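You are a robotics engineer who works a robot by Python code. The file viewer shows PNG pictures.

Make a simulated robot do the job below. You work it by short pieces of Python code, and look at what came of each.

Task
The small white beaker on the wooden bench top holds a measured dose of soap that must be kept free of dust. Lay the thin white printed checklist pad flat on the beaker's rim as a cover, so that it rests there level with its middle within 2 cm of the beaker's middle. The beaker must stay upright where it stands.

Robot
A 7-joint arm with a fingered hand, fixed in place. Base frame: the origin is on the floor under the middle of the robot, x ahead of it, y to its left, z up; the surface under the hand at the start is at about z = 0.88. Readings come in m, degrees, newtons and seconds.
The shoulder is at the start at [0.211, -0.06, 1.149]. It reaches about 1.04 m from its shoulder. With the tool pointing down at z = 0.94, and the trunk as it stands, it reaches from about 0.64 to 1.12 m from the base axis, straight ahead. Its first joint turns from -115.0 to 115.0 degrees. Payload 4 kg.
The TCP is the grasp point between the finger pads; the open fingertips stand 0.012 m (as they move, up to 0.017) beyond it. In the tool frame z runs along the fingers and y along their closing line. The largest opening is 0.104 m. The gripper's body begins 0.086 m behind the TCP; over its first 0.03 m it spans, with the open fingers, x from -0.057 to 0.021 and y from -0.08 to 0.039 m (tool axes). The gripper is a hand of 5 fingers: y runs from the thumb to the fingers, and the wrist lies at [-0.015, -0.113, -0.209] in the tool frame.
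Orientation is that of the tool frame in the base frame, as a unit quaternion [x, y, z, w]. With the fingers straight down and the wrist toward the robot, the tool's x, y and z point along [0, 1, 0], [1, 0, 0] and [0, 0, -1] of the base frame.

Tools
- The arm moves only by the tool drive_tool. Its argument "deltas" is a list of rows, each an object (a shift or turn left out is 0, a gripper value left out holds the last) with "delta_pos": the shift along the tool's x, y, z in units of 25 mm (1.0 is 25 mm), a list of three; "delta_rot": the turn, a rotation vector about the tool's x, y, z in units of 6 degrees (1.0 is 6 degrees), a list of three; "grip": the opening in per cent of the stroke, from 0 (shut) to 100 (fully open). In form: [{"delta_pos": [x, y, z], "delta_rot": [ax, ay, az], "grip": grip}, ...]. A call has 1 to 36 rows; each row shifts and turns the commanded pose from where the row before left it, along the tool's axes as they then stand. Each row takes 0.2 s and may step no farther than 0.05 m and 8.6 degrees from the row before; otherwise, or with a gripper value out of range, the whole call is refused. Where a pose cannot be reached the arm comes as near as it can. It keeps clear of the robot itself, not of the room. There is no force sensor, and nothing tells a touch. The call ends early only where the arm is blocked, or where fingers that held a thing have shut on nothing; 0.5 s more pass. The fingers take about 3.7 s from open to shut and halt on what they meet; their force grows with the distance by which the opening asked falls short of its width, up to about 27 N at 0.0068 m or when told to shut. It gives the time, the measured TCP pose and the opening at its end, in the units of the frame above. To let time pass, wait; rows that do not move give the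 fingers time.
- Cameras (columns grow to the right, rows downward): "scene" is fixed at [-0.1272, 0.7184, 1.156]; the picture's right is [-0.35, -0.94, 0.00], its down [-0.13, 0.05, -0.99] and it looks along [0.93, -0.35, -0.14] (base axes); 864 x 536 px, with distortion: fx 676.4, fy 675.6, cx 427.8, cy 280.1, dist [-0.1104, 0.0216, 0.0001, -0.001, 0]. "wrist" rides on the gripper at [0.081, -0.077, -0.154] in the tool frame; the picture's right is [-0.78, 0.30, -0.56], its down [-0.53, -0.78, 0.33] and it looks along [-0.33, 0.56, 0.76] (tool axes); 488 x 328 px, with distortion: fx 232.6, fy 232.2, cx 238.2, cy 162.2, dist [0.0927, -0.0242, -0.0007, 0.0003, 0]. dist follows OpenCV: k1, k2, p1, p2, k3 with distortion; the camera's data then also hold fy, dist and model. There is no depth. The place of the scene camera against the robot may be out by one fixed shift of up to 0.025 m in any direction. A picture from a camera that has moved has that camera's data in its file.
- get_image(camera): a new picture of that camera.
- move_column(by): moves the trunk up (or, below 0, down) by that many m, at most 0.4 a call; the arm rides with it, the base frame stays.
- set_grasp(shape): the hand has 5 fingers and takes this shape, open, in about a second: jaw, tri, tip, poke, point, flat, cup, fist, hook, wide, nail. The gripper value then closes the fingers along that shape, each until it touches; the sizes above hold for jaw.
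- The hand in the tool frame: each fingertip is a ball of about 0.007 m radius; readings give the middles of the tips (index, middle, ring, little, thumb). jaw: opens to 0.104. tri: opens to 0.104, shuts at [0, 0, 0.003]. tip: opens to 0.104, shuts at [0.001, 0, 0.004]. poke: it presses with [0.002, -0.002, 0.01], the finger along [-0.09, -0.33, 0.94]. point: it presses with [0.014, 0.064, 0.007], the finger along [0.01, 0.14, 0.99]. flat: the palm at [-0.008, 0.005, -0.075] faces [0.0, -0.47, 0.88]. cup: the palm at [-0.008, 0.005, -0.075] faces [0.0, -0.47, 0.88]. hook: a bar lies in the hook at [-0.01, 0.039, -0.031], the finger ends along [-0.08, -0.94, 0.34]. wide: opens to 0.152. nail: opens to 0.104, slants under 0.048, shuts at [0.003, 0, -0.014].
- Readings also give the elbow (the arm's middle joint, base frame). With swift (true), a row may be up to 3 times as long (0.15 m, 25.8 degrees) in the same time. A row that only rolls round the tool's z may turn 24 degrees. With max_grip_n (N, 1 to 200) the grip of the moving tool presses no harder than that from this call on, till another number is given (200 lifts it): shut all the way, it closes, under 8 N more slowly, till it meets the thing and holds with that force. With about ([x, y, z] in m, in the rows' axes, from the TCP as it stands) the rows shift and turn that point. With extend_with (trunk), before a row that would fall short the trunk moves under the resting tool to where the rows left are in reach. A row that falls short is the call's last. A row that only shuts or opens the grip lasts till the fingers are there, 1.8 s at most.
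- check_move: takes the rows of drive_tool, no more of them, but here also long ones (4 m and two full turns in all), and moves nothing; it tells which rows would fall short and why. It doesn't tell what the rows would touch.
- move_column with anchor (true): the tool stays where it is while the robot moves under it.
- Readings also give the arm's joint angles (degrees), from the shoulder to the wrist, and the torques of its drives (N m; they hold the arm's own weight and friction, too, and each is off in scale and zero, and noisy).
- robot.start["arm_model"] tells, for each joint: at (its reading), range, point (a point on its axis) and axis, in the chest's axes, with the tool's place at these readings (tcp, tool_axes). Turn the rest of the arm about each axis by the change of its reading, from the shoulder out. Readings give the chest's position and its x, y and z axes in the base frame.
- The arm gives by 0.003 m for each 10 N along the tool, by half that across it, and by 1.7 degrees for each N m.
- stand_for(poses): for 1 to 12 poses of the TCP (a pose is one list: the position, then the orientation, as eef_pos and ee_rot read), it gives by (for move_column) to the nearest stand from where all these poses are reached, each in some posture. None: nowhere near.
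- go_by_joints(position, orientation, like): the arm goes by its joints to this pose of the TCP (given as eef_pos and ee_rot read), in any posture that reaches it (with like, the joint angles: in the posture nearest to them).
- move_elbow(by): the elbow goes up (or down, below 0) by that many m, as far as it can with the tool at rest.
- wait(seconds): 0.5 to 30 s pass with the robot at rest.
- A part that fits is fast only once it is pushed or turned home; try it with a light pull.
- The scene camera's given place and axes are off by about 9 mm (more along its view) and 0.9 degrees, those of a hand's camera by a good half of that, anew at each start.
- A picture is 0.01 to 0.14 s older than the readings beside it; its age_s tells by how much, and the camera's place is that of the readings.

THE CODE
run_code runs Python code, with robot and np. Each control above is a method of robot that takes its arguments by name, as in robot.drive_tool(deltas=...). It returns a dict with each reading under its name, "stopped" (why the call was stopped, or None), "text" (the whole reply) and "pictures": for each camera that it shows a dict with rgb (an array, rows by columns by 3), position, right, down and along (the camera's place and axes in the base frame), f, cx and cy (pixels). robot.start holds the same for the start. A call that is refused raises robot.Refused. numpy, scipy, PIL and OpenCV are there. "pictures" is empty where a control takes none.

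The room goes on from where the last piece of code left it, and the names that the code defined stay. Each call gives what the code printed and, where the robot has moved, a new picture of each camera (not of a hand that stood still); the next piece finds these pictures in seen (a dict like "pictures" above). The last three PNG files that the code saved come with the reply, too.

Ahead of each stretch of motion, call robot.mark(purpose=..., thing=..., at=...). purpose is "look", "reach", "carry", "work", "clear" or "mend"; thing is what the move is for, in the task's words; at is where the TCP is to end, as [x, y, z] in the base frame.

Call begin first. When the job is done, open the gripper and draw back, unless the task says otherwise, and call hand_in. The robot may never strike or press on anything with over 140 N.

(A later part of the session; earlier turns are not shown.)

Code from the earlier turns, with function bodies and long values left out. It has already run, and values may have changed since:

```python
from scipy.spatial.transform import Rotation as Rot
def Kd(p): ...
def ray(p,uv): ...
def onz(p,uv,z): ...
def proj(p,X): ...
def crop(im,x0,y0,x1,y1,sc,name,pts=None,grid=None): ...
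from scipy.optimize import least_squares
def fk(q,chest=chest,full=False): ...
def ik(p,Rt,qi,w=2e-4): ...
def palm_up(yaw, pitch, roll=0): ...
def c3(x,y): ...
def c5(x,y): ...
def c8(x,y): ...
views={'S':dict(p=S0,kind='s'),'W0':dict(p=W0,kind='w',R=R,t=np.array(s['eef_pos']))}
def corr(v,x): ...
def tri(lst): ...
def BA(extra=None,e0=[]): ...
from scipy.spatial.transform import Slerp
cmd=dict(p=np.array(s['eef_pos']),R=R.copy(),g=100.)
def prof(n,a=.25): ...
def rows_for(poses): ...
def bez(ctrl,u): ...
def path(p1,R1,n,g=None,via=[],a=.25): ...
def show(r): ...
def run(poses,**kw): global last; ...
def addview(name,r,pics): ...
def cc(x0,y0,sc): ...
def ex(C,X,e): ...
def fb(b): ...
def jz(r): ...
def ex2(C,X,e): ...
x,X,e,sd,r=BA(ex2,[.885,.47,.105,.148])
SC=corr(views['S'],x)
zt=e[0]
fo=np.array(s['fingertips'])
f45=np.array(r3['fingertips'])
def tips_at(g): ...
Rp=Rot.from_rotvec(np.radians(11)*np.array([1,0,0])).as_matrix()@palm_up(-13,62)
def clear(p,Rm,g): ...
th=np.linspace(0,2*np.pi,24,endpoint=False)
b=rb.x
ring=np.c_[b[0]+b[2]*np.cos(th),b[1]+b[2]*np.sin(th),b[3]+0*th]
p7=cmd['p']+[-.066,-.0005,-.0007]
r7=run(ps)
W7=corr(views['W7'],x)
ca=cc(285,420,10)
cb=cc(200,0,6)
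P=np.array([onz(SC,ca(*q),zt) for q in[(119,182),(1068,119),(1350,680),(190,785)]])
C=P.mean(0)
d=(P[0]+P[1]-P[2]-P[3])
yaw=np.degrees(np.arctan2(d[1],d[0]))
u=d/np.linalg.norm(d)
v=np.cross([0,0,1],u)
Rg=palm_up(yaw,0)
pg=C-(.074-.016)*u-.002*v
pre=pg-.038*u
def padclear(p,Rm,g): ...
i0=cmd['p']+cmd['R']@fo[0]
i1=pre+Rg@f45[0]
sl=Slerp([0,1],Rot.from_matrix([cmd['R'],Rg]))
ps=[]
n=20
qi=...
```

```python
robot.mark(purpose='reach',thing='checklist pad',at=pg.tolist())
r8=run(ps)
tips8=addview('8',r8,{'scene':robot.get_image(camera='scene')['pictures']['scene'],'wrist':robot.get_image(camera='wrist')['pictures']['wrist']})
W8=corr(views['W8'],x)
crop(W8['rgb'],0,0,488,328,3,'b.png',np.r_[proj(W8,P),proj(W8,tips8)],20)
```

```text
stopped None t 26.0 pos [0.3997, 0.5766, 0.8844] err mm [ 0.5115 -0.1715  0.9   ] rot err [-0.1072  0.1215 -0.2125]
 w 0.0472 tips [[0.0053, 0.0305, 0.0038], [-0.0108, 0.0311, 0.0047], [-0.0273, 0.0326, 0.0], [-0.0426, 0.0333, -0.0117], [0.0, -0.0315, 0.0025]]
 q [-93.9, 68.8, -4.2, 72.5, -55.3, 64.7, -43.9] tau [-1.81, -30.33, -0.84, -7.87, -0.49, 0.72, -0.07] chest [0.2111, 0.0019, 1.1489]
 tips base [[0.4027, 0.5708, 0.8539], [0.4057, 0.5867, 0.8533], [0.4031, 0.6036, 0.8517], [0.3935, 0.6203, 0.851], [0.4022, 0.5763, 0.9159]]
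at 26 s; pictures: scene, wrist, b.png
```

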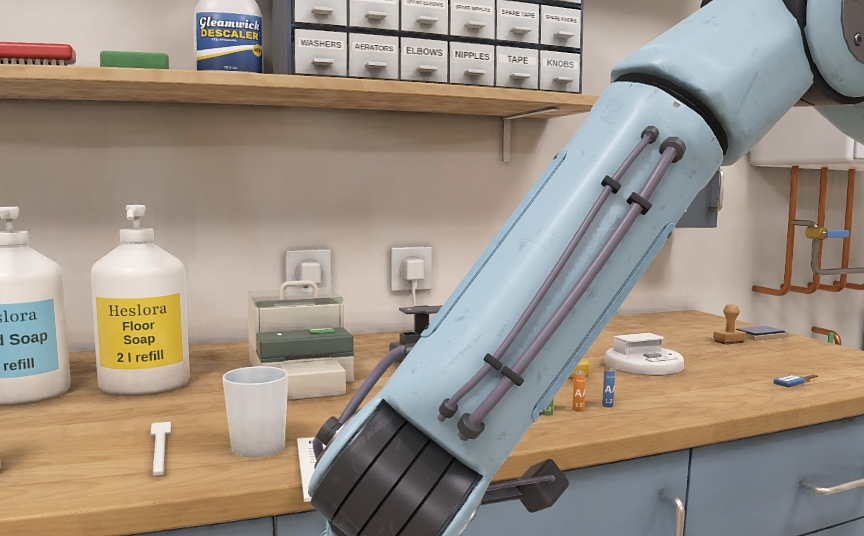

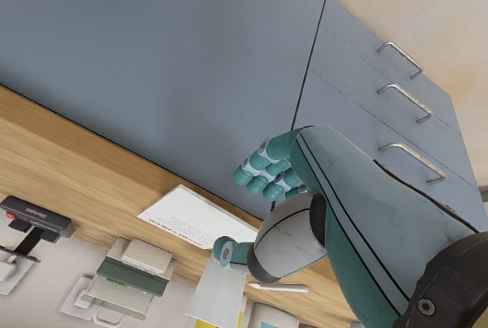

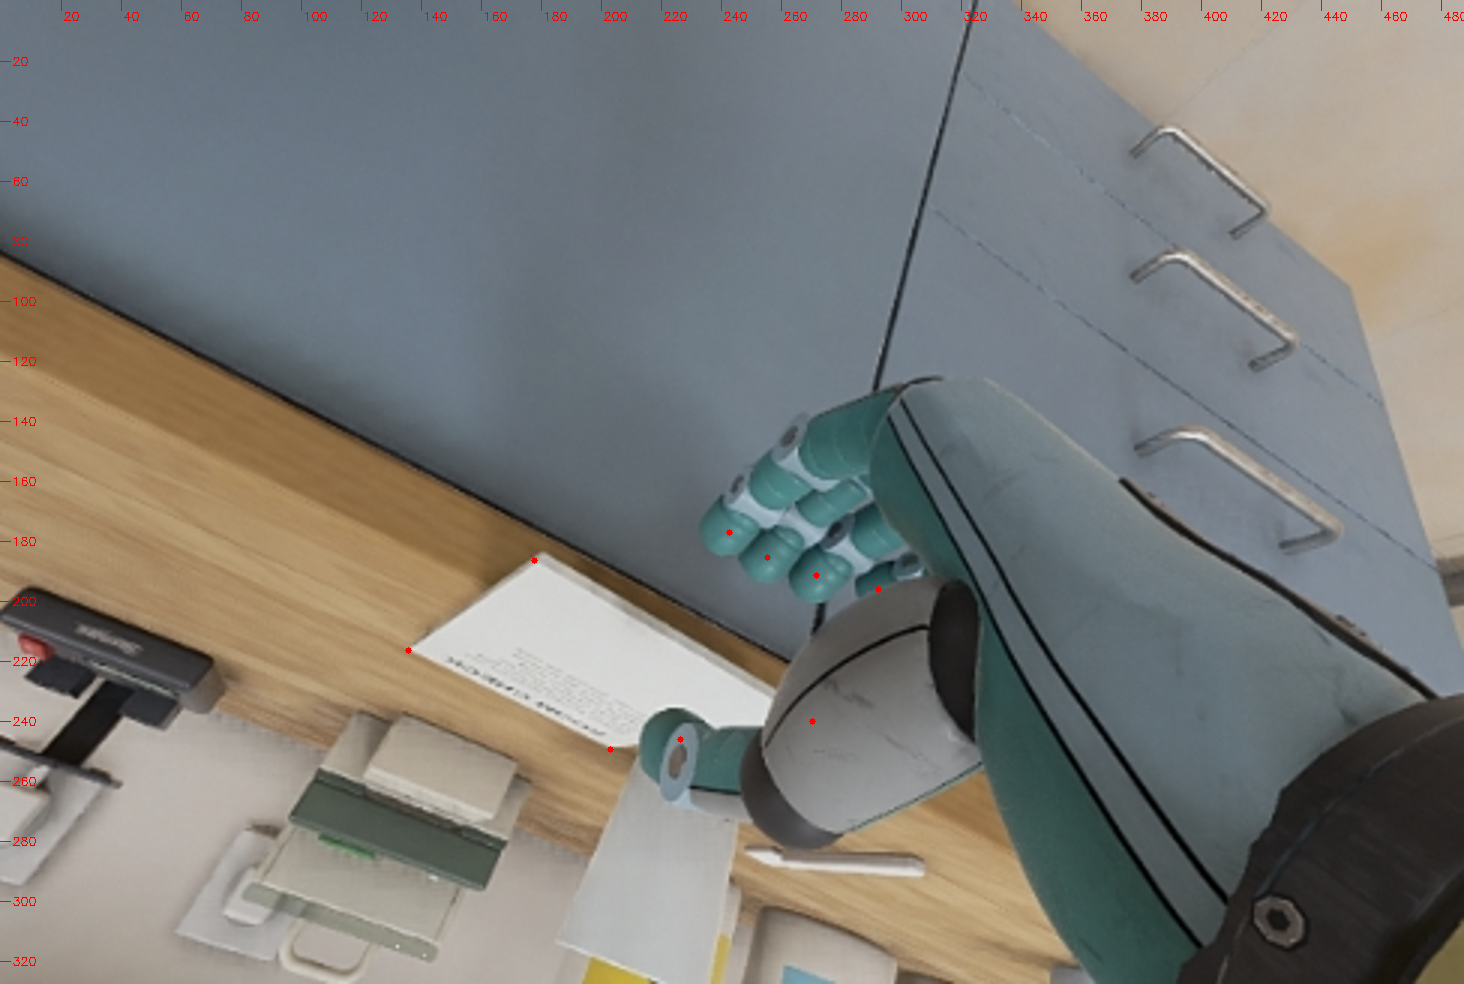

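```python
Rg=palm_up(-2.5,0)
pg=np.array([0.4955,0.567,0.8825])-(.074-.015)*u-.002*v
robot.mark(purpose='reach',thing='checklist pad',at=pg.tolist())
ps=path(pg,Rg,6,g=28,a=.4)+[(pg,Rg,0),(pg,Rg,0)]
r9=run(ps,max_grip_n=20)
def snap(name,r):
    t=addview(name,r,{'scene':robot.get_image(camera='scene')['pictures']['scene'],'wrist':robot.get_image(camera='wrist')['pictures']['wrist']})
    return t,corr(views['W'+name],x),corr(views['S'+name],x)
tips9,W9,S9=snap('9',r9)
print(r9['text'])
crop(W9['rgb'],90,130,330,310,6,'b.png',np.r_[proj(W9,P),proj(W9,tips9)],20)
```

```text
stopped None t 30.1 pos [0.4371, 0.5704, 0.8835] err mm [ 0.3924 -1.9346  1.    ] rot err [-0.1706  0.061  -0.1938]
 w 0.0 tips [[0.0038, 0.0045, 0.0045], [-0.0123, 0.0038, 0.0036], [-0.0267, 0.0033, 0.0003], [-0.043, 0.0031, -0.0129], [-0.0007, -0.0076, 0.0029]]
 q [-92.3, 66.8, -6.3, 78.1, -60.2, 57.7, -43.5] tau [-1.91, -28.98, -1.3, -7.29, -0.49, 0.63, -0.05] chest [0.2112, 0.0018, 1.1489]
 tips base [[0.4414, 0.5664, 0.879], [0.4413, 0.5825, 0.8797], [0.4387, 0.597, 0.8801], [0.4262, 0.6139, 0.8803], [0.44, 0.571, 0.8911]]
time_s: 30.1
eef_pos: [0.4371, 0.5704, 0.8835]
ee_rot: [0.489, -0.511, 0.512, -0.487]
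grip_width: 0.0
shape: jaw
fingertips: [[0.0038, 0.0045, 0.0045], [-0.0123, 0.0038, 0.0036], [-0.0267, 0.0033, 0.0003], [-0.043, 0.0031, -0.0129], [-0.0007, -0.0076, 0.0029]]
joint angles: [-92.3, 66.8, -6.3, 78.1, -60.2, 57.7, -43.5]
joint torques: [-1.91, -28.98, -1.3, -7.29, -0.49, 0.63, -0.05]
elbow: [0.2012, 0.3453, 1.2809]
joints allow a turn about the tool's z of: [20.0, -80.0]
trunk travel left (down, up): [-0.684, 0.226]
chest position: [0.2112, 0.0018, 1.1489]
chest axes: [[1.0, 0.0, -0.0005], [0.0, 1.0, -0.0011], [0.0005, 0.0011, 1.0]]
at 30 s; pictures: scene, wrist, b.png
```

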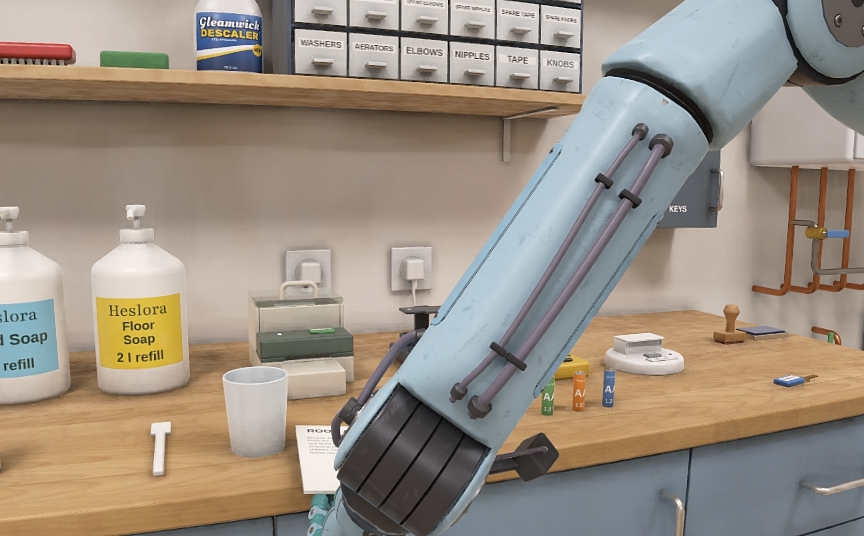

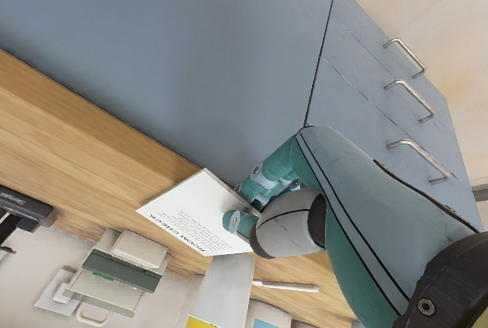

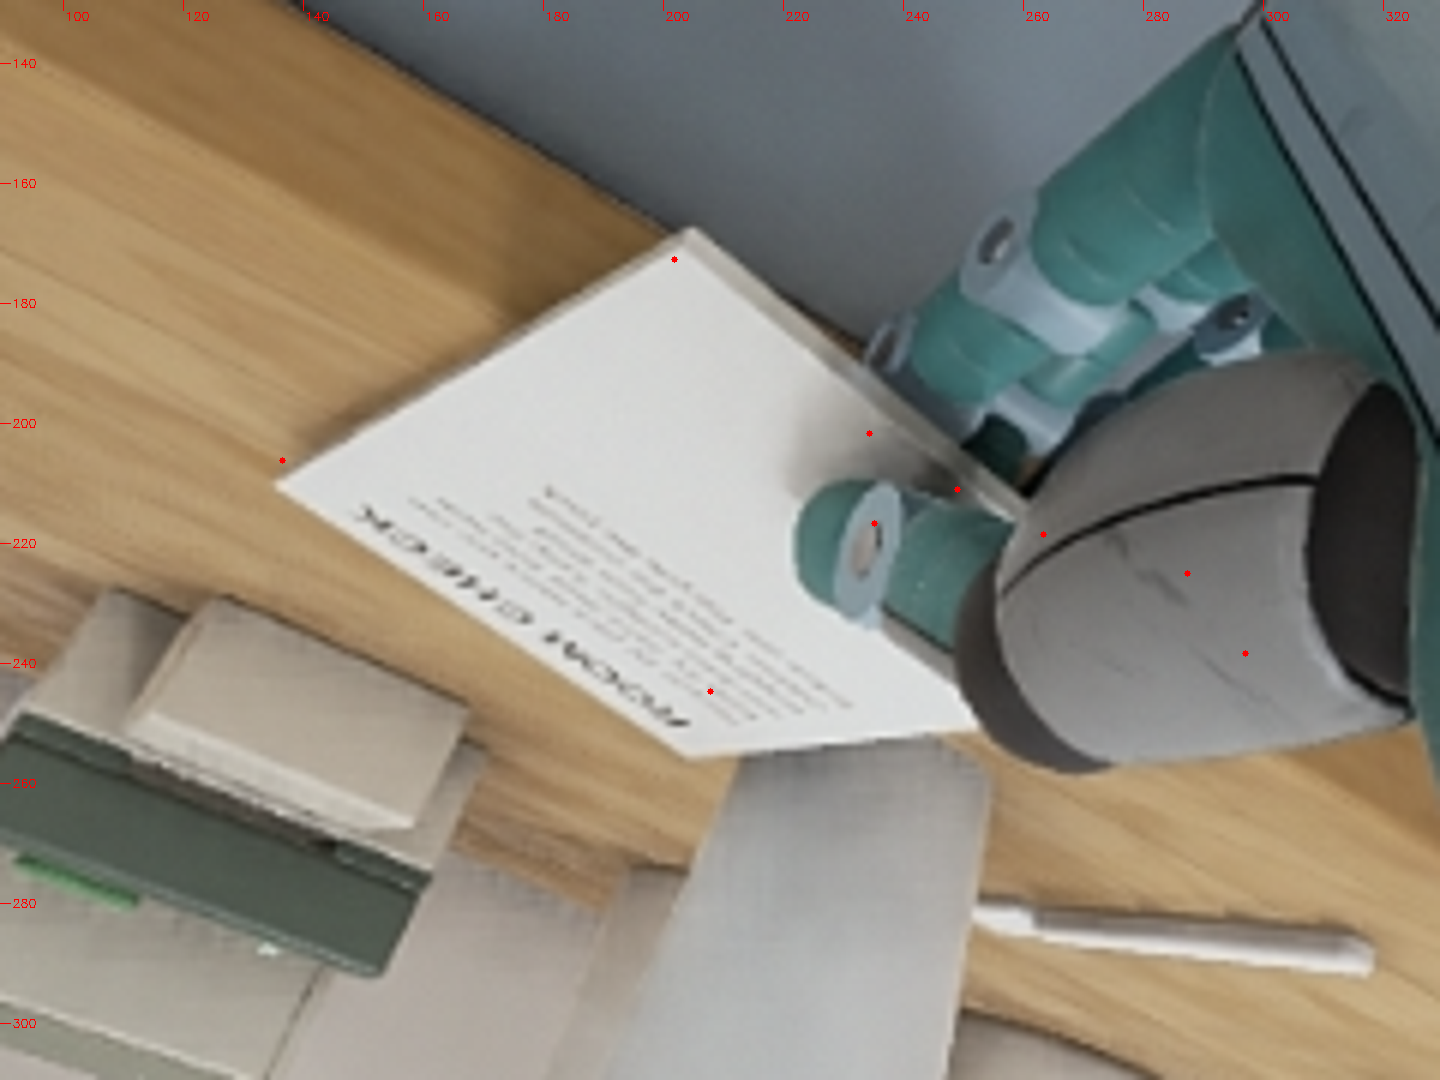

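```python
LOC={'FL':[.074,.0525,0],'FR':[.074,-.0525,0],'NR':[-.074,-.0525,0],'NL':[-.074,.0525,0]}
def fitpad(ob,c0,y0):
    def f(z):
        Rm=Rot.from_euler('ZYX',z[3:],degrees=True).as_matrix()
        return np.concatenate([proj(cam,z[:3]+Rm@np.array(LOC[k]))[0]-uv for cam,k,uv in ob])
    r=least_squares(f,np.r_[c0,y0,0,0],x_scale=[.01]*3+[5]*3); print('pad top centre, yaw pitch roll',r.x,'res',r.fun.round(1))
    return r.x[:3],Rot.from_euler('ZYX',r.x[3:],degrees=True).as_matrix()
cq=cc(90,130,6)
c9,R9=fitpad([(W9,'FL',cq(690,759)),(W9,'FR',cq(274,486)),(W9,'NR',cq(685,245)),(S9,'FL',(295.5,425.5)),(S9,'NL',(303.5,490))],C,-7)
lift=cmd['p']+[-.004,-.006,.112]
robot.mark(purpose='carry',thing='checklist pad',at=[0.515,0.635,0.964])
r10=run(path(lift,Rg,12,via=[cmd['p']+[-.008,-.016,.04]],a=.4))
tips10,W10,S10=snap('10',r10)
crop(W10['rgb'],90,130,330,310,6,'b.png',None,20)
crop(S10['rgb'],210,300,430,420,6,'a.png',None,10)
```

```text
pad top centre, yaw pitch roll [ 0.4947  0.5674  0.8915 -6.7943 -2.5309  5.6768] res [-0.   0.1 -0.  -0.1 -0.   0.1 -0.1 -0.   0.   0.1]
stopped None t 33.2 pos [0.4321, 0.5652, 0.9945] err mm [-0.6076 -1.1346  0.    ] rot err [ 0.      0.     -0.1378]
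 w 0.0 tips [[0.0056, 0.0049, 0.0047], [-0.0123, 0.0038, 0.0036], [-0.028, 0.004, -0.0001], [-0.0419, 0.0027, -0.0129], [0.0005, -0.0087, 0.003]]
 q [-86.7, 54.5, 3.4, 83.7, -64.8, 65.9, -46.9] tau [-1.9, -28.97, 0.62, -8.52, -0.66, 0.8, -0.15] chest [0.2113, 0.0018, 1.1484]
 tips base [[0.4365, 0.5594, 0.9896], [0.4363, 0.5773, 0.9907], [0.4333, 0.5932, 0.9905], [0.4211, 0.6076, 0.9918], [0.4351, 0.5646, 1.0032]]
at 33 s; pictures: scene, wrist, b.png, a.png
```

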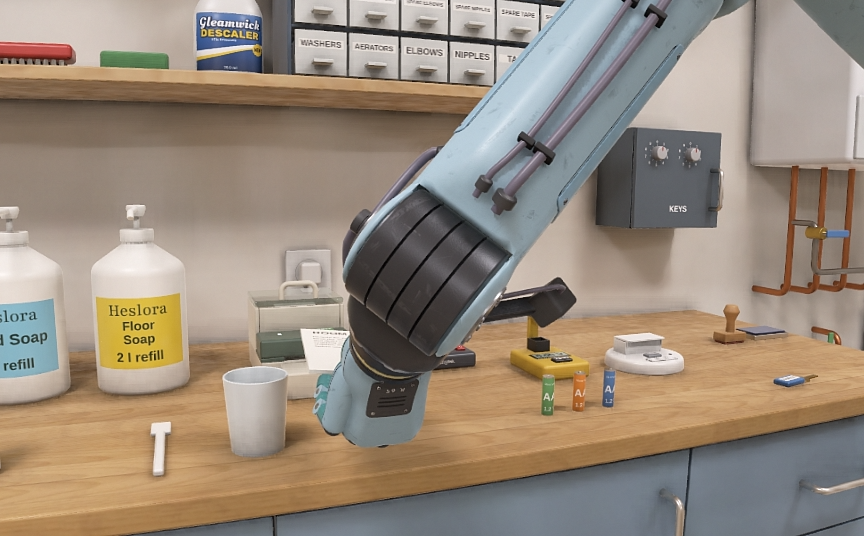

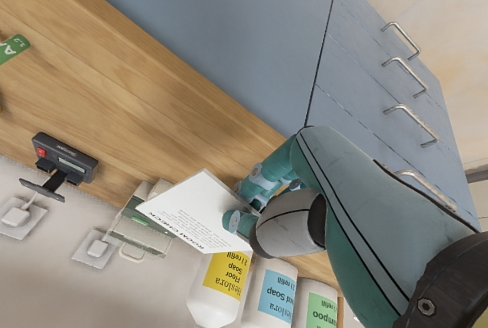

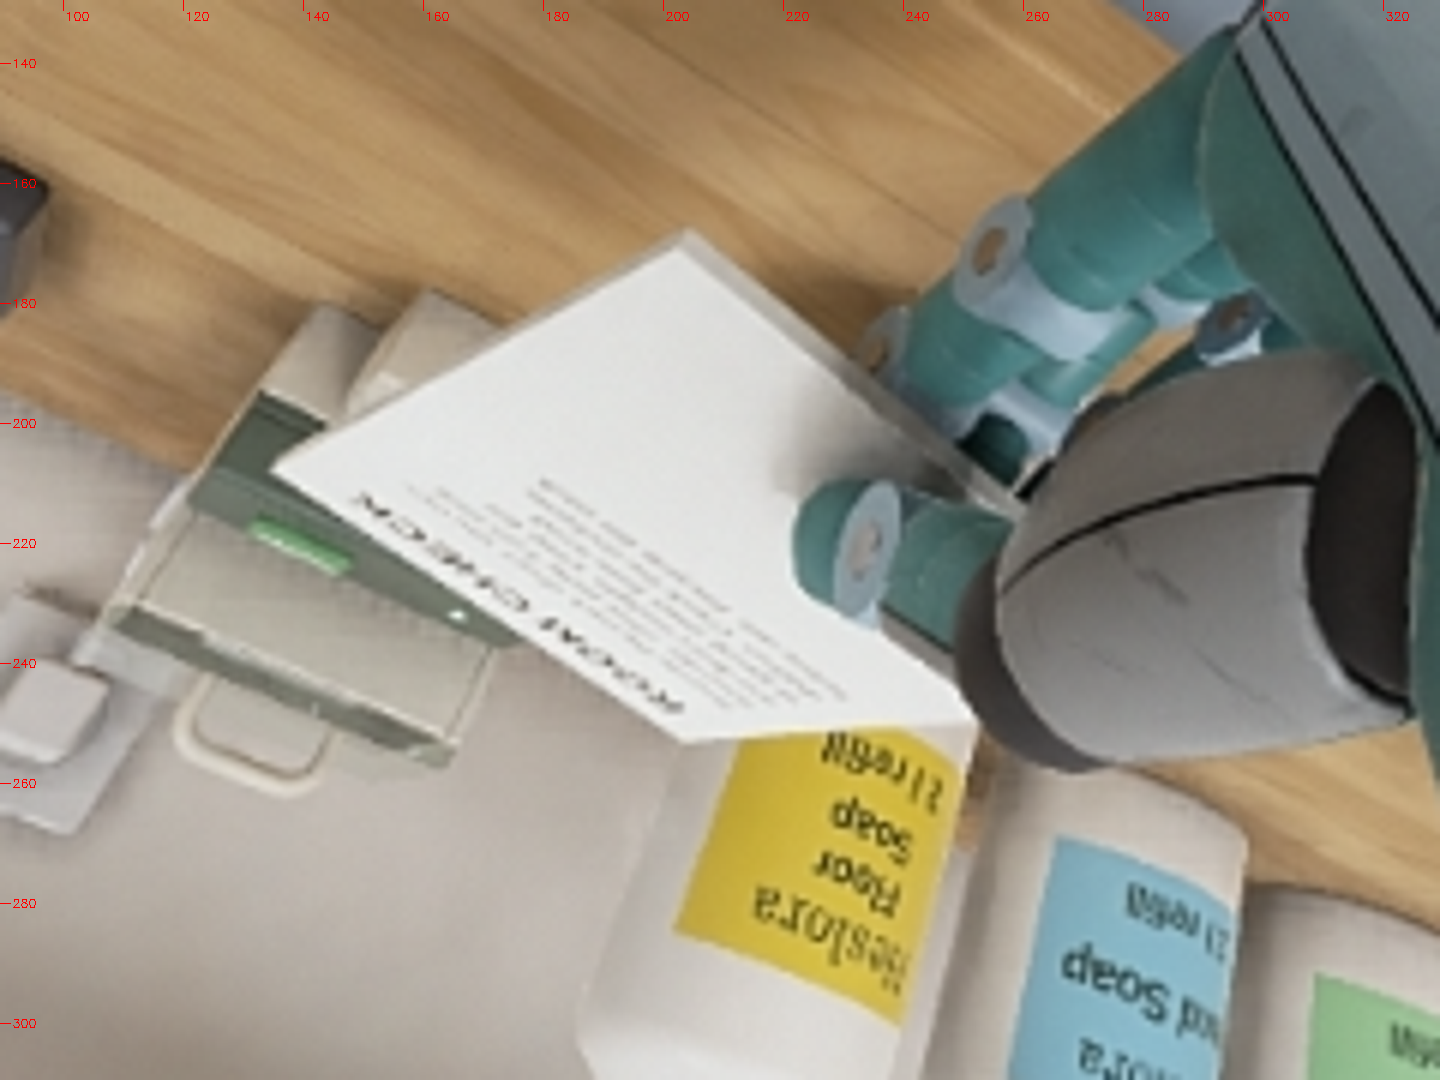

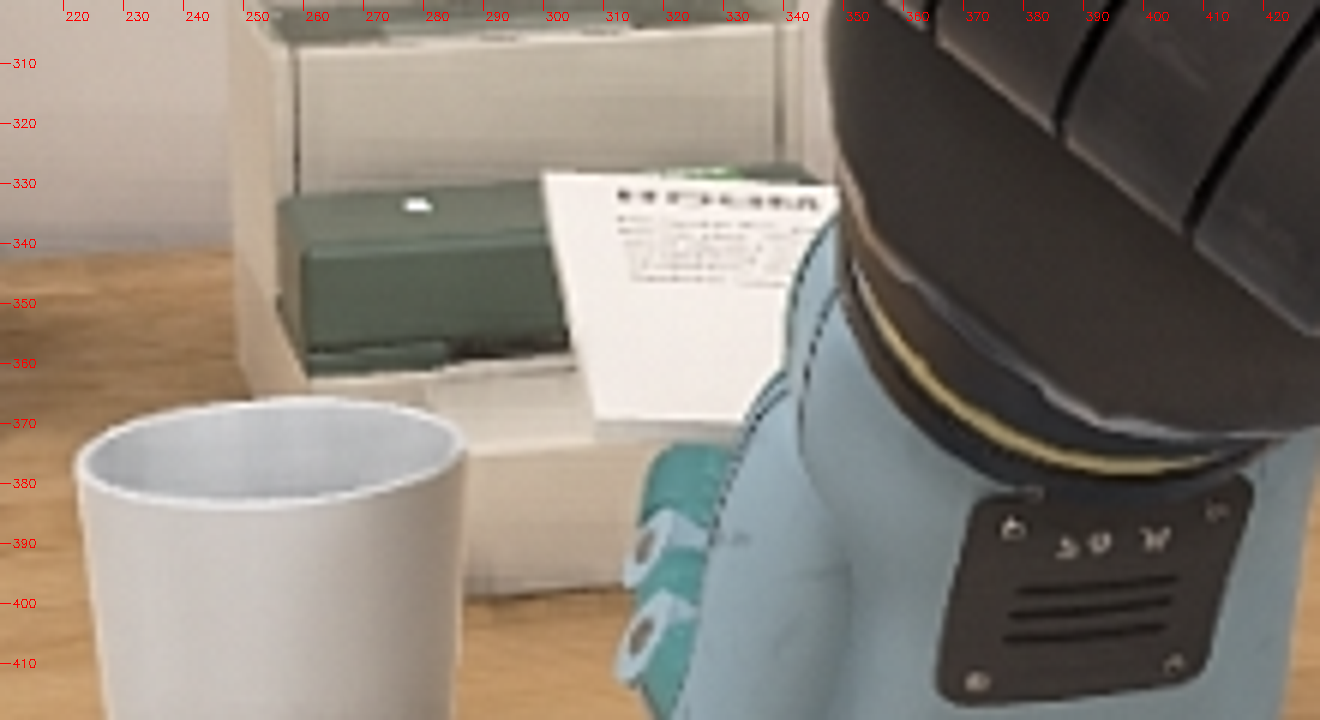

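```python
cz=cc(210,300,6)
c10_,R10=fitpad([(W10,'FL',cq(683,744)),(W10,'FR',cq(269,470)),(W10,'NR',cq(680,248)),(S10,'FL',cz(541,171)),(S10,'NL',cz(595,418))],c9+[0,0,.11],-7)
Rt=views['W10']['R']; tt=views['W10']['t']
c_in=Rt.T@(c10_-tt); R_in=Rt.T@R10; print(c_in)
Rpl=Rot.from_euler('z',15,degrees=True).as_matrix()@R_in.T
BC=np.array([0.5715,0.6515,0.9613+.004])
ppl=BC-Rpl@c_in; print(ppl, Rpl)
hov=ppl+[0,0,.010]
ps=path(hov,Rpl,13,via=[ppl+[-.012,-.006,.038]],a=.4)
for q in ps:
    t=np.array(r10['fingertips'])@q[1].T+q[0]; print(q[0],(np.linalg.norm(t[:4,:2]-BC[:2],axis=1).min()-.0344-.008).round(4))
robot.mark(purpose='carry',thing='checklist pad',at=ppl.tolist())
r11=run(ps)
tips11,W11,S11=snap('11',r11)
crop(W11['rgb'],90,130,330,310,6,'b.png',proj(W11,ring),20)
crop(S11['rgb'],170,320,390,470,6,'a.png',proj(S11,ring),10)
```

```text
pad top centre, yaw pitch roll [ 0.4883  0.561   1.0014 -7.1812 -1.3146  5.9032] res [ 0.1  0.8  0.   0.1 -0.3 -0.3  0.5  0.7 -0.5 -0.1]
[ 0.0016 -0.0069  0.0563]
[0.5179 0.6336 0.96  ] [[ 0.3332  0.0045  0.9429]
 [-0.9375 -0.1053  0.3318]
 [ 0.1007 -0.9944 -0.0309]]
[0.4351 0.5683 0.9946] 0.1039
[0.4418 0.5739 0.9948] 0.0961
[0.4517 0.5822 0.9949] 0.0847
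[0.4634 0.5918 0.9944] 0.0716
[0.4752 0.6014 0.9933] 0.0587
[0.4858 0.61   0.9913] 0.0462
[0.495  0.6173 0.9887] 0.0357
[0.5028 0.6233 0.9853] 0.0271
[0.5091 0.6279 0.9813] 0.0206
[0.5134 0.6309 0.9771] 0.0153
[0.5161 0.6326 0.9734] 0.0119
[0.5175 0.6334 0.9709] 0.0103
[0.5179 0.6336 0.97  ] 0.0098
stopped None t 36.3 pos [0.5195, 0.6322, 0.9711] err mm [ 1.5832 -1.4106  1.1124] rot err [-0.0898 -0.2815 -0.1496]
 w 0.0 tips [[0.0056, 0.0049, 0.0047], [-0.0116, 0.0038, 0.0032], [-0.028, 0.004, -0.0001], [-0.0419, 0.0027, -0.0129], [0.0007, -0.0083, 0.003]]
 q [-79.8, 57.3, 1.7, 81.4, -78.0, 48.5, -62.1] tau [-1.84, -29.29, 0.09, -8.85, -0.57, 0.68, -0.11] chest [0.2114, 0.0018, 1.1484]
 tips base [[0.5258, 0.628, 0.9667], [0.5187, 0.6437, 0.966], [0.5102, 0.658, 0.9642], [0.4935, 0.667, 0.9644], [0.5225, 0.6334, 0.9793]]
at 36 s; pictures: scene, wrist, b.png, a.png
```

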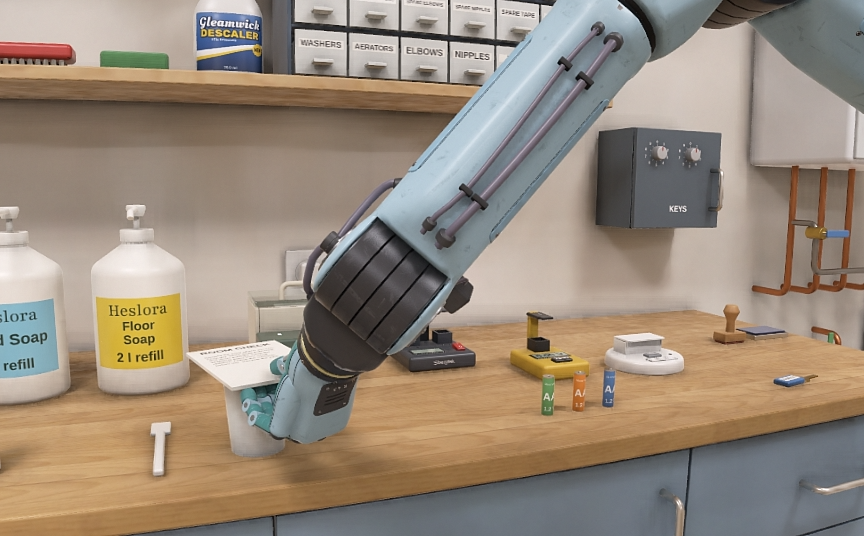

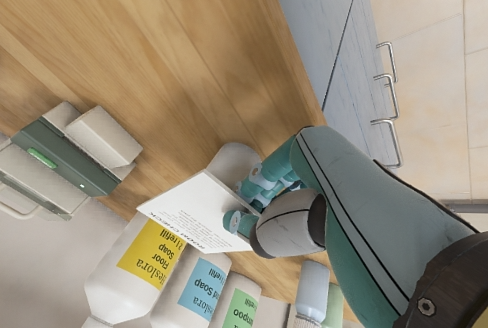

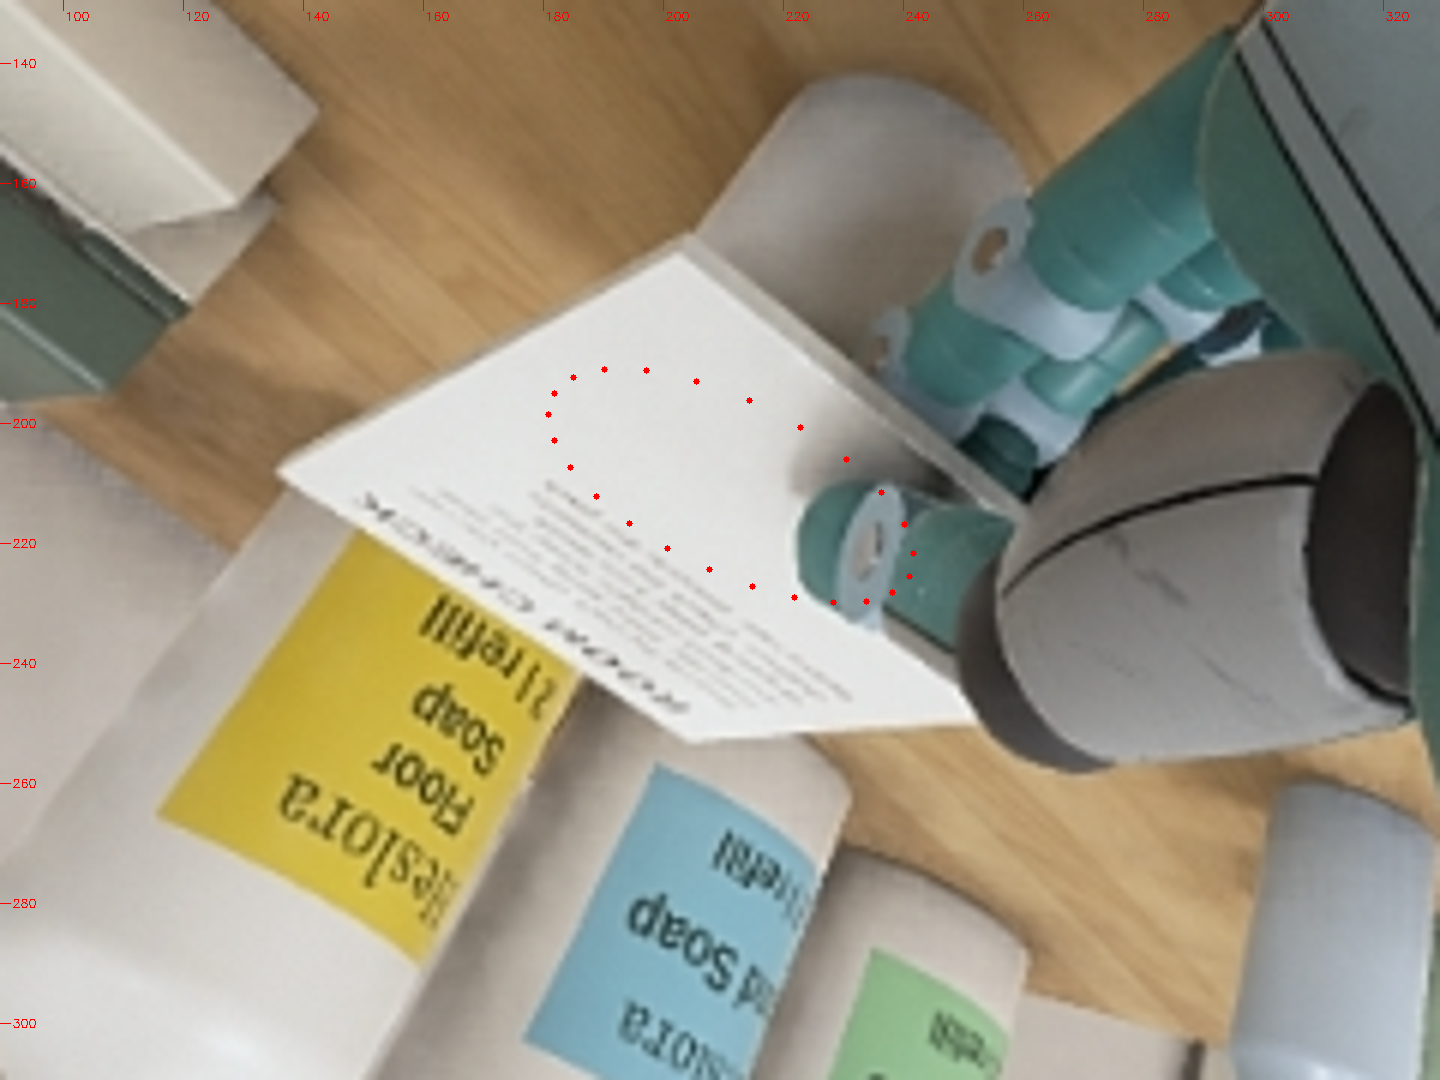

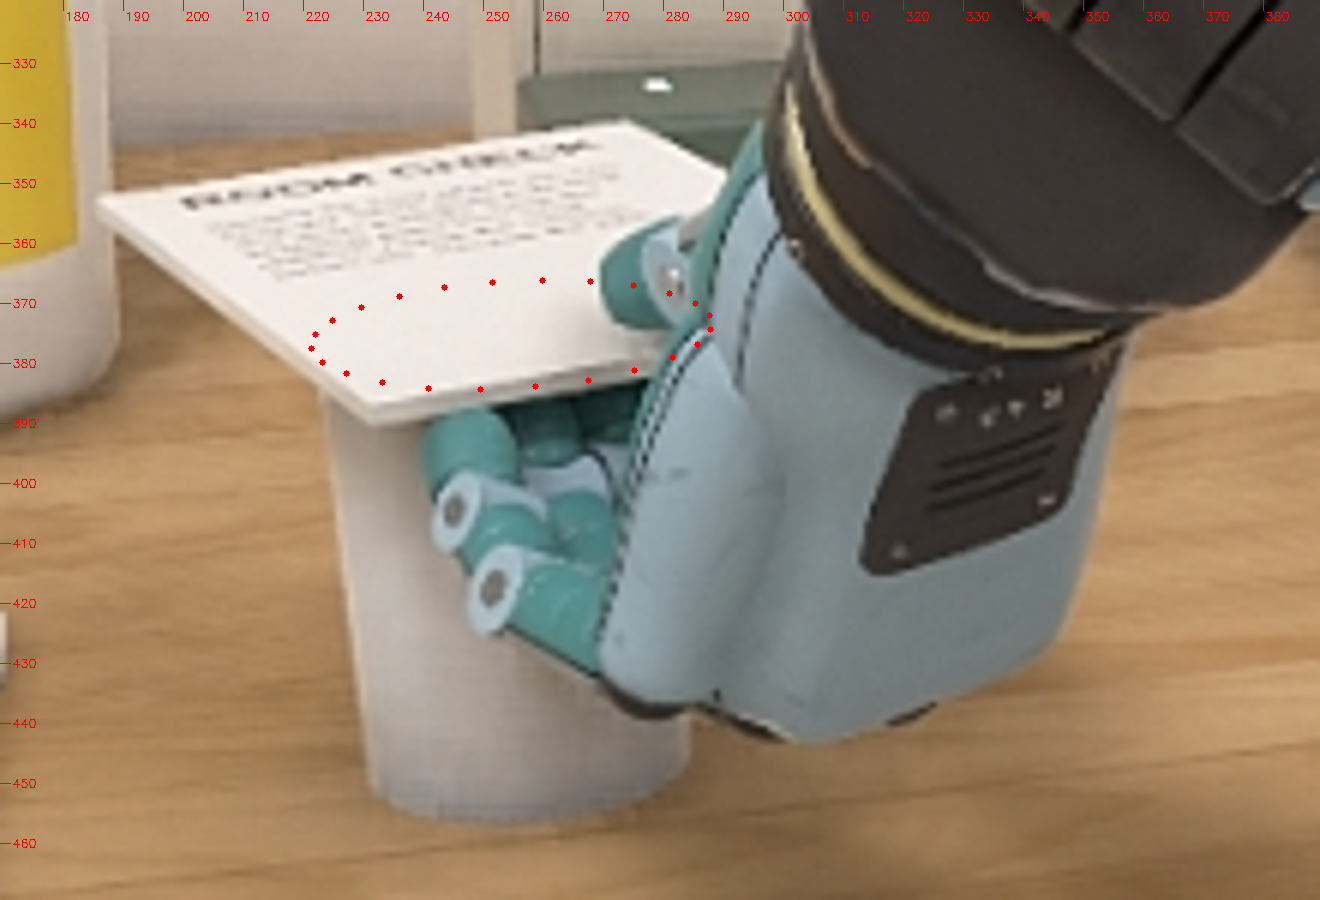

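```python
cy_=cc(170,320,6)
c11,R11=fitpad([(W11,'FL',cq(688,744)),(W11,'FR',cq(274,472)),(W11,'NR',cq(680,252)),(S11,'FL',cy_(94,198)),(S11,'NL',cy_(371,408)),(S11,'FR',cy_(627,120))],BC,15)
print(c11-BC)
fitpad([(S11,'FL',cy_(94,198)),(S11,'NL',cy_(371,408)),(S11,'FR',cy_(627,120))],BC,15)
bring=np.c_[b[0]+b[4]*np.cos(th),b[1]+b[4]*np.sin(th),.8814+0*th]
crop(W11['rgb'],170,120,290,210,8,'b.png',proj(W11,bring),20)
```

```text
pad top centre, yaw pitch roll [ 0.5712  0.6511  0.9768 15.1038 -0.2719 -0.7672] res [ 0.5  0.3 -0.5  0.5 -0.2 -0.4  0.1  0.4 -0.6 -0.2  0.4  0.4]
[-0.0003 -0.0004  0.0115]
pad top centre, yaw pitch roll [ 0.5732  0.6509  0.9764 15.4022 -0.6167 -0.7811] res [ 0. -0. -0. -0.  0. -0.]
at 36 s; pictures: b.png
```

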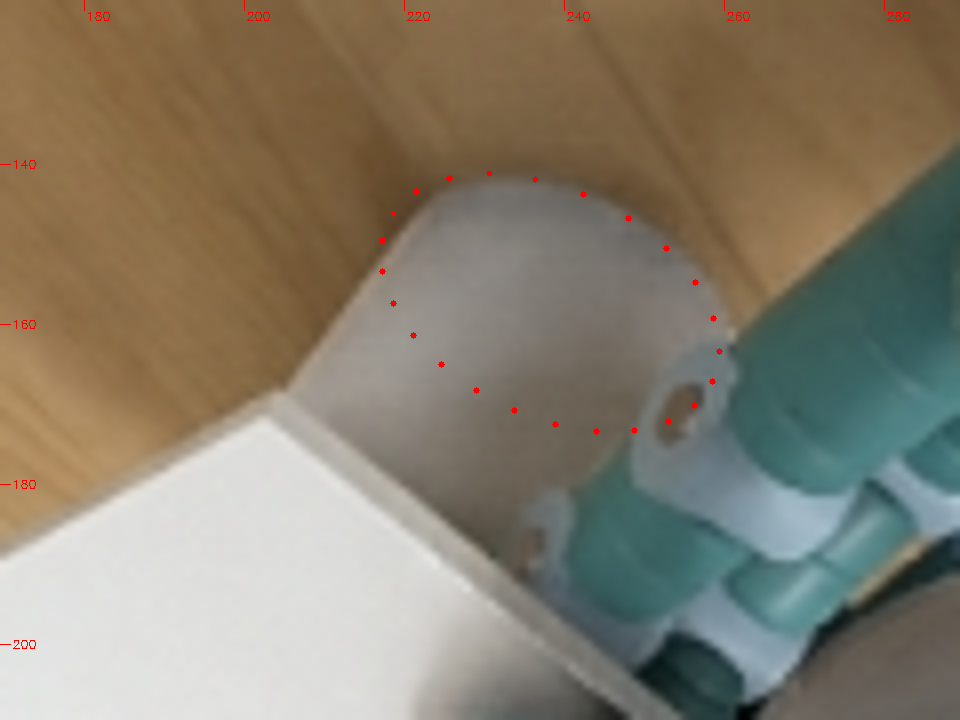

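```python
p12=cmd['p']+[-.001,0,-.0113]
robot.mark(purpose='carry',thing='checklist pad',at=p12.tolist())
r12=run(path(p12,Rpl,5,a=.45))
tips12,W12,S12=snap('12',r12)
crop(W12['rgb'],90,130,330,310,6,'b.png',None,20)
crop(S12['rgb'],170,320,390,470,6,'a.png',None,10)
```

```text
stopped None t 37.6 pos [0.5186, 0.6331, 0.9591] err mm [ 1.6832 -0.5106  0.4124] rot err [-0.0271 -0.331  -0.1938]
 w 0.0 tips [[0.0056, 0.0049, 0.0047], [-0.01, 0.0037, 0.0034], [-0.0276, 0.0035, 0.0004], [-0.0425, 0.0028, -0.0116], [-0.0005, -0.0091, 0.0037]]
 q [-80.1, 58.4, 1.4, 81.1, -78.5, 48.3, -61.0] tau [-2.42, -28.43, 0.17, -8.24, -0.55, 0.43, -0.02] chest [0.2114, 0.0018, 1.1484]
 tips base [[0.5249, 0.6289, 0.9547], [0.5186, 0.6432, 0.9543], [0.5099, 0.6588, 0.9528], [0.4937, 0.6689, 0.9522], [0.5218, 0.6357, 0.968]]
at 38 s; pictures: scene, wrist, b.png, a.png
```

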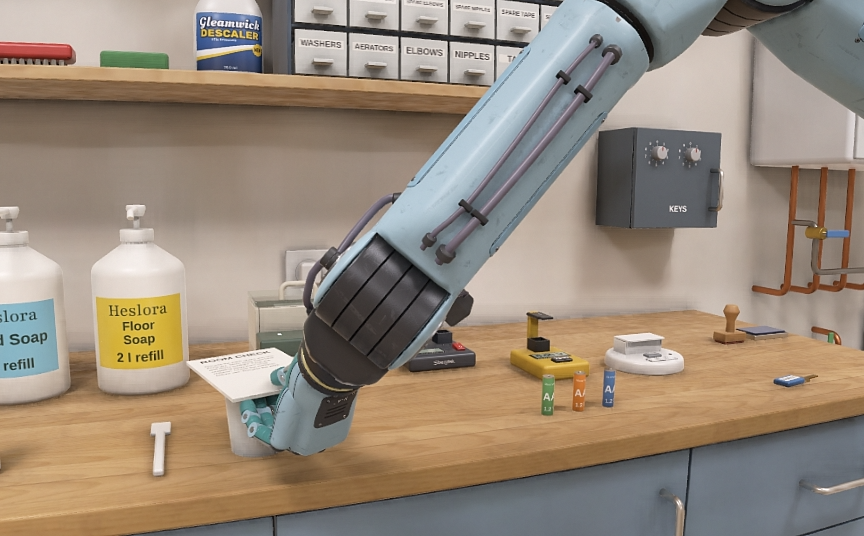

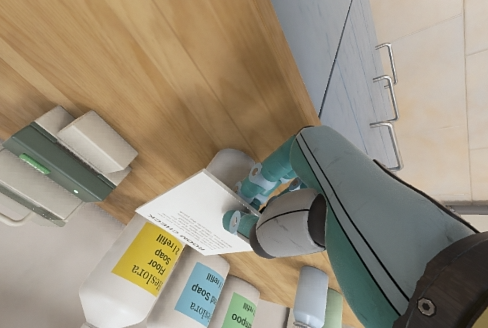

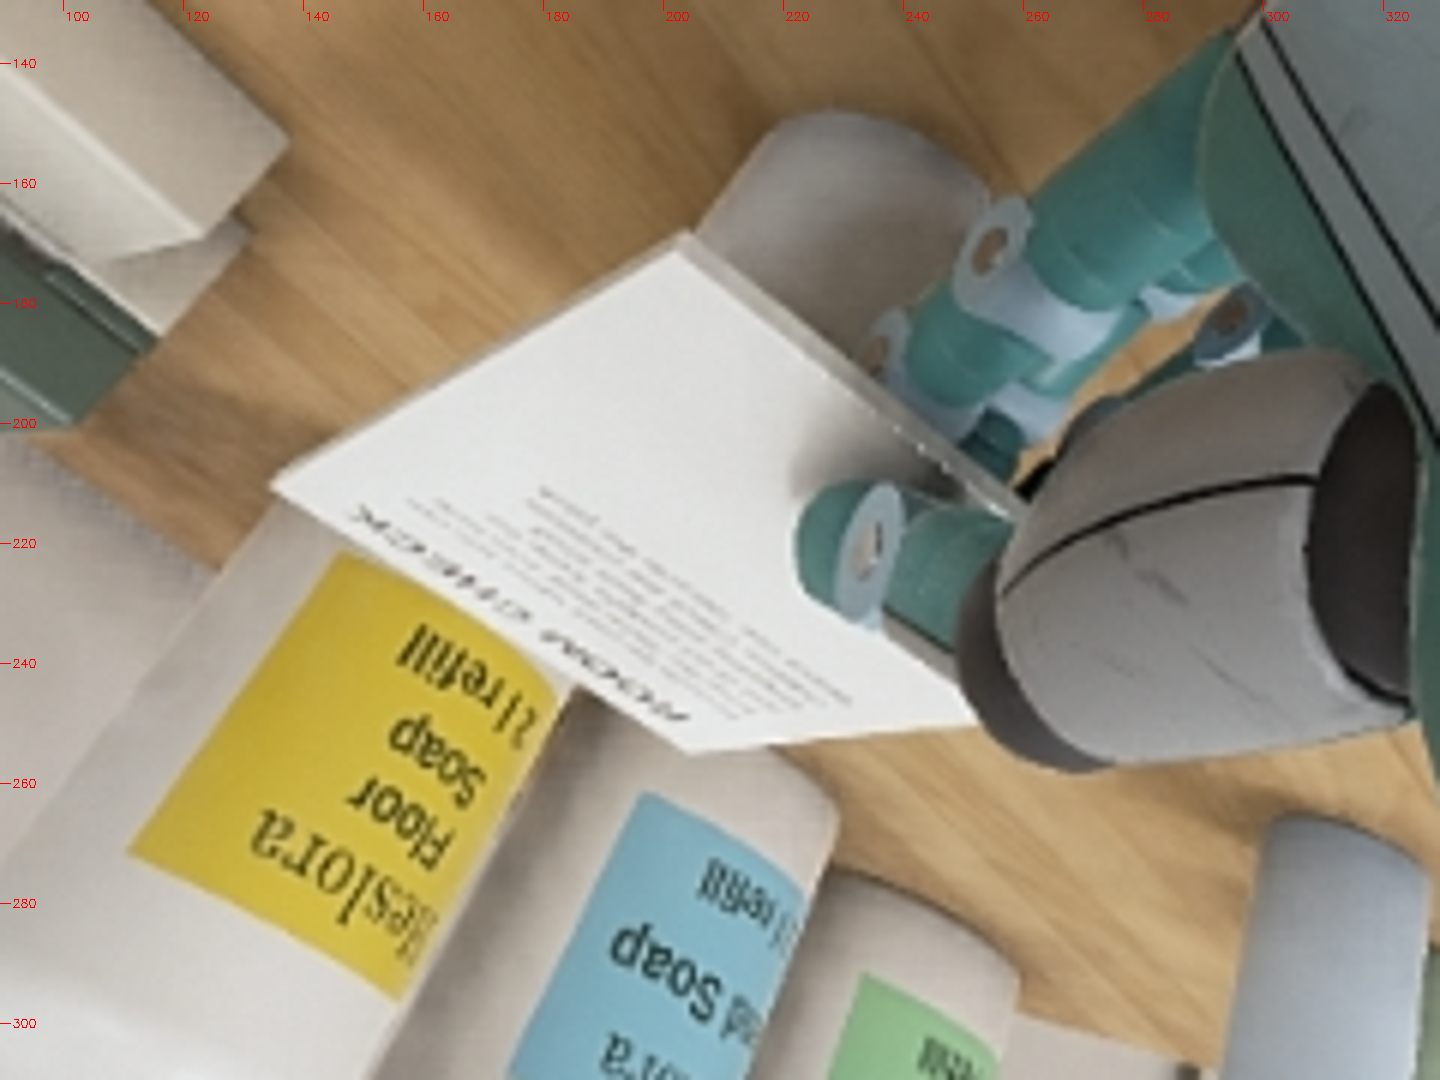

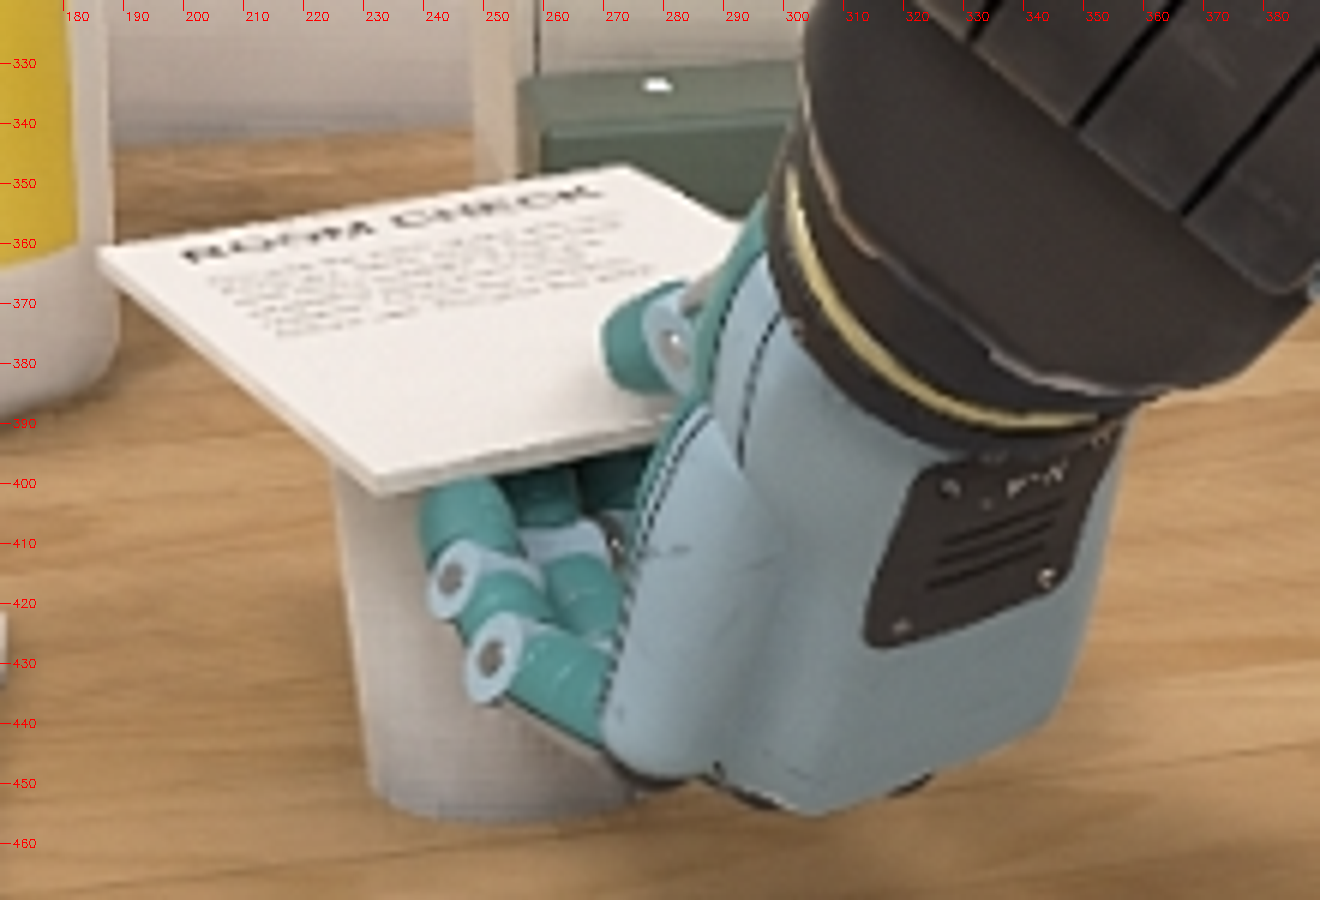

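```python
back=-np.array([np.cos(np.radians(19)),np.sin(np.radians(19)),0])
p13=cmd['p']+.125*back+[0,-.015,.015]
robot.mark(purpose='clear',thing='checklist pad',at=p13.tolist())
pb=path(p13,Rpl,13,via=[cmd['p']+.07*back],a=.4)
ps=[(cmd['p'],Rpl,30)]+[(q[0],q[1],30+70*(k+1)/13) for k,q in enumerate(pb)]
r13=run(ps)
tips13,W13,S13=snap('13',r13)
crop(W13['rgb'],90,170,290,310,7,'b.png',proj(W13,ring),20)
crop(S13['rgb'],170,320,390,470,6,'a.png',np.r_[proj(S13,ring),proj(S13,bring)],10)
```

```text
stopped None t 42.1 pos [0.3987, 0.5772, 0.9736] err mm [-0.027  -0.7146 -0.0876] rot err [-0.0256 -0.3189  0.0318]
 w 0.0978 tips [[0.0056, 0.0582, 0.0036], [-0.0107, 0.0589, 0.0045], [-0.0278, 0.0591, 0.0], [-0.0428, 0.0575, -0.019], [0.0003, -0.0586, 0.002]]
 q [-83.5, 51.6, 11.4, 96.1, -82.9, 58.7, -48.2] tau [-1.6, -26.29, 1.42, -7.98, -0.37, 0.77, -0.14] chest [0.2106, 0.0003, 1.1501]
 tips base [[0.4045, 0.567, 0.9162], [0.4, 0.5825, 0.9138], [0.39, 0.597, 0.912], [0.3671, 0.6049, 0.9125], [0.4001, 0.5838, 1.0318]]
at 42 s; pictures: scene, wrist, b.png, a.png
```

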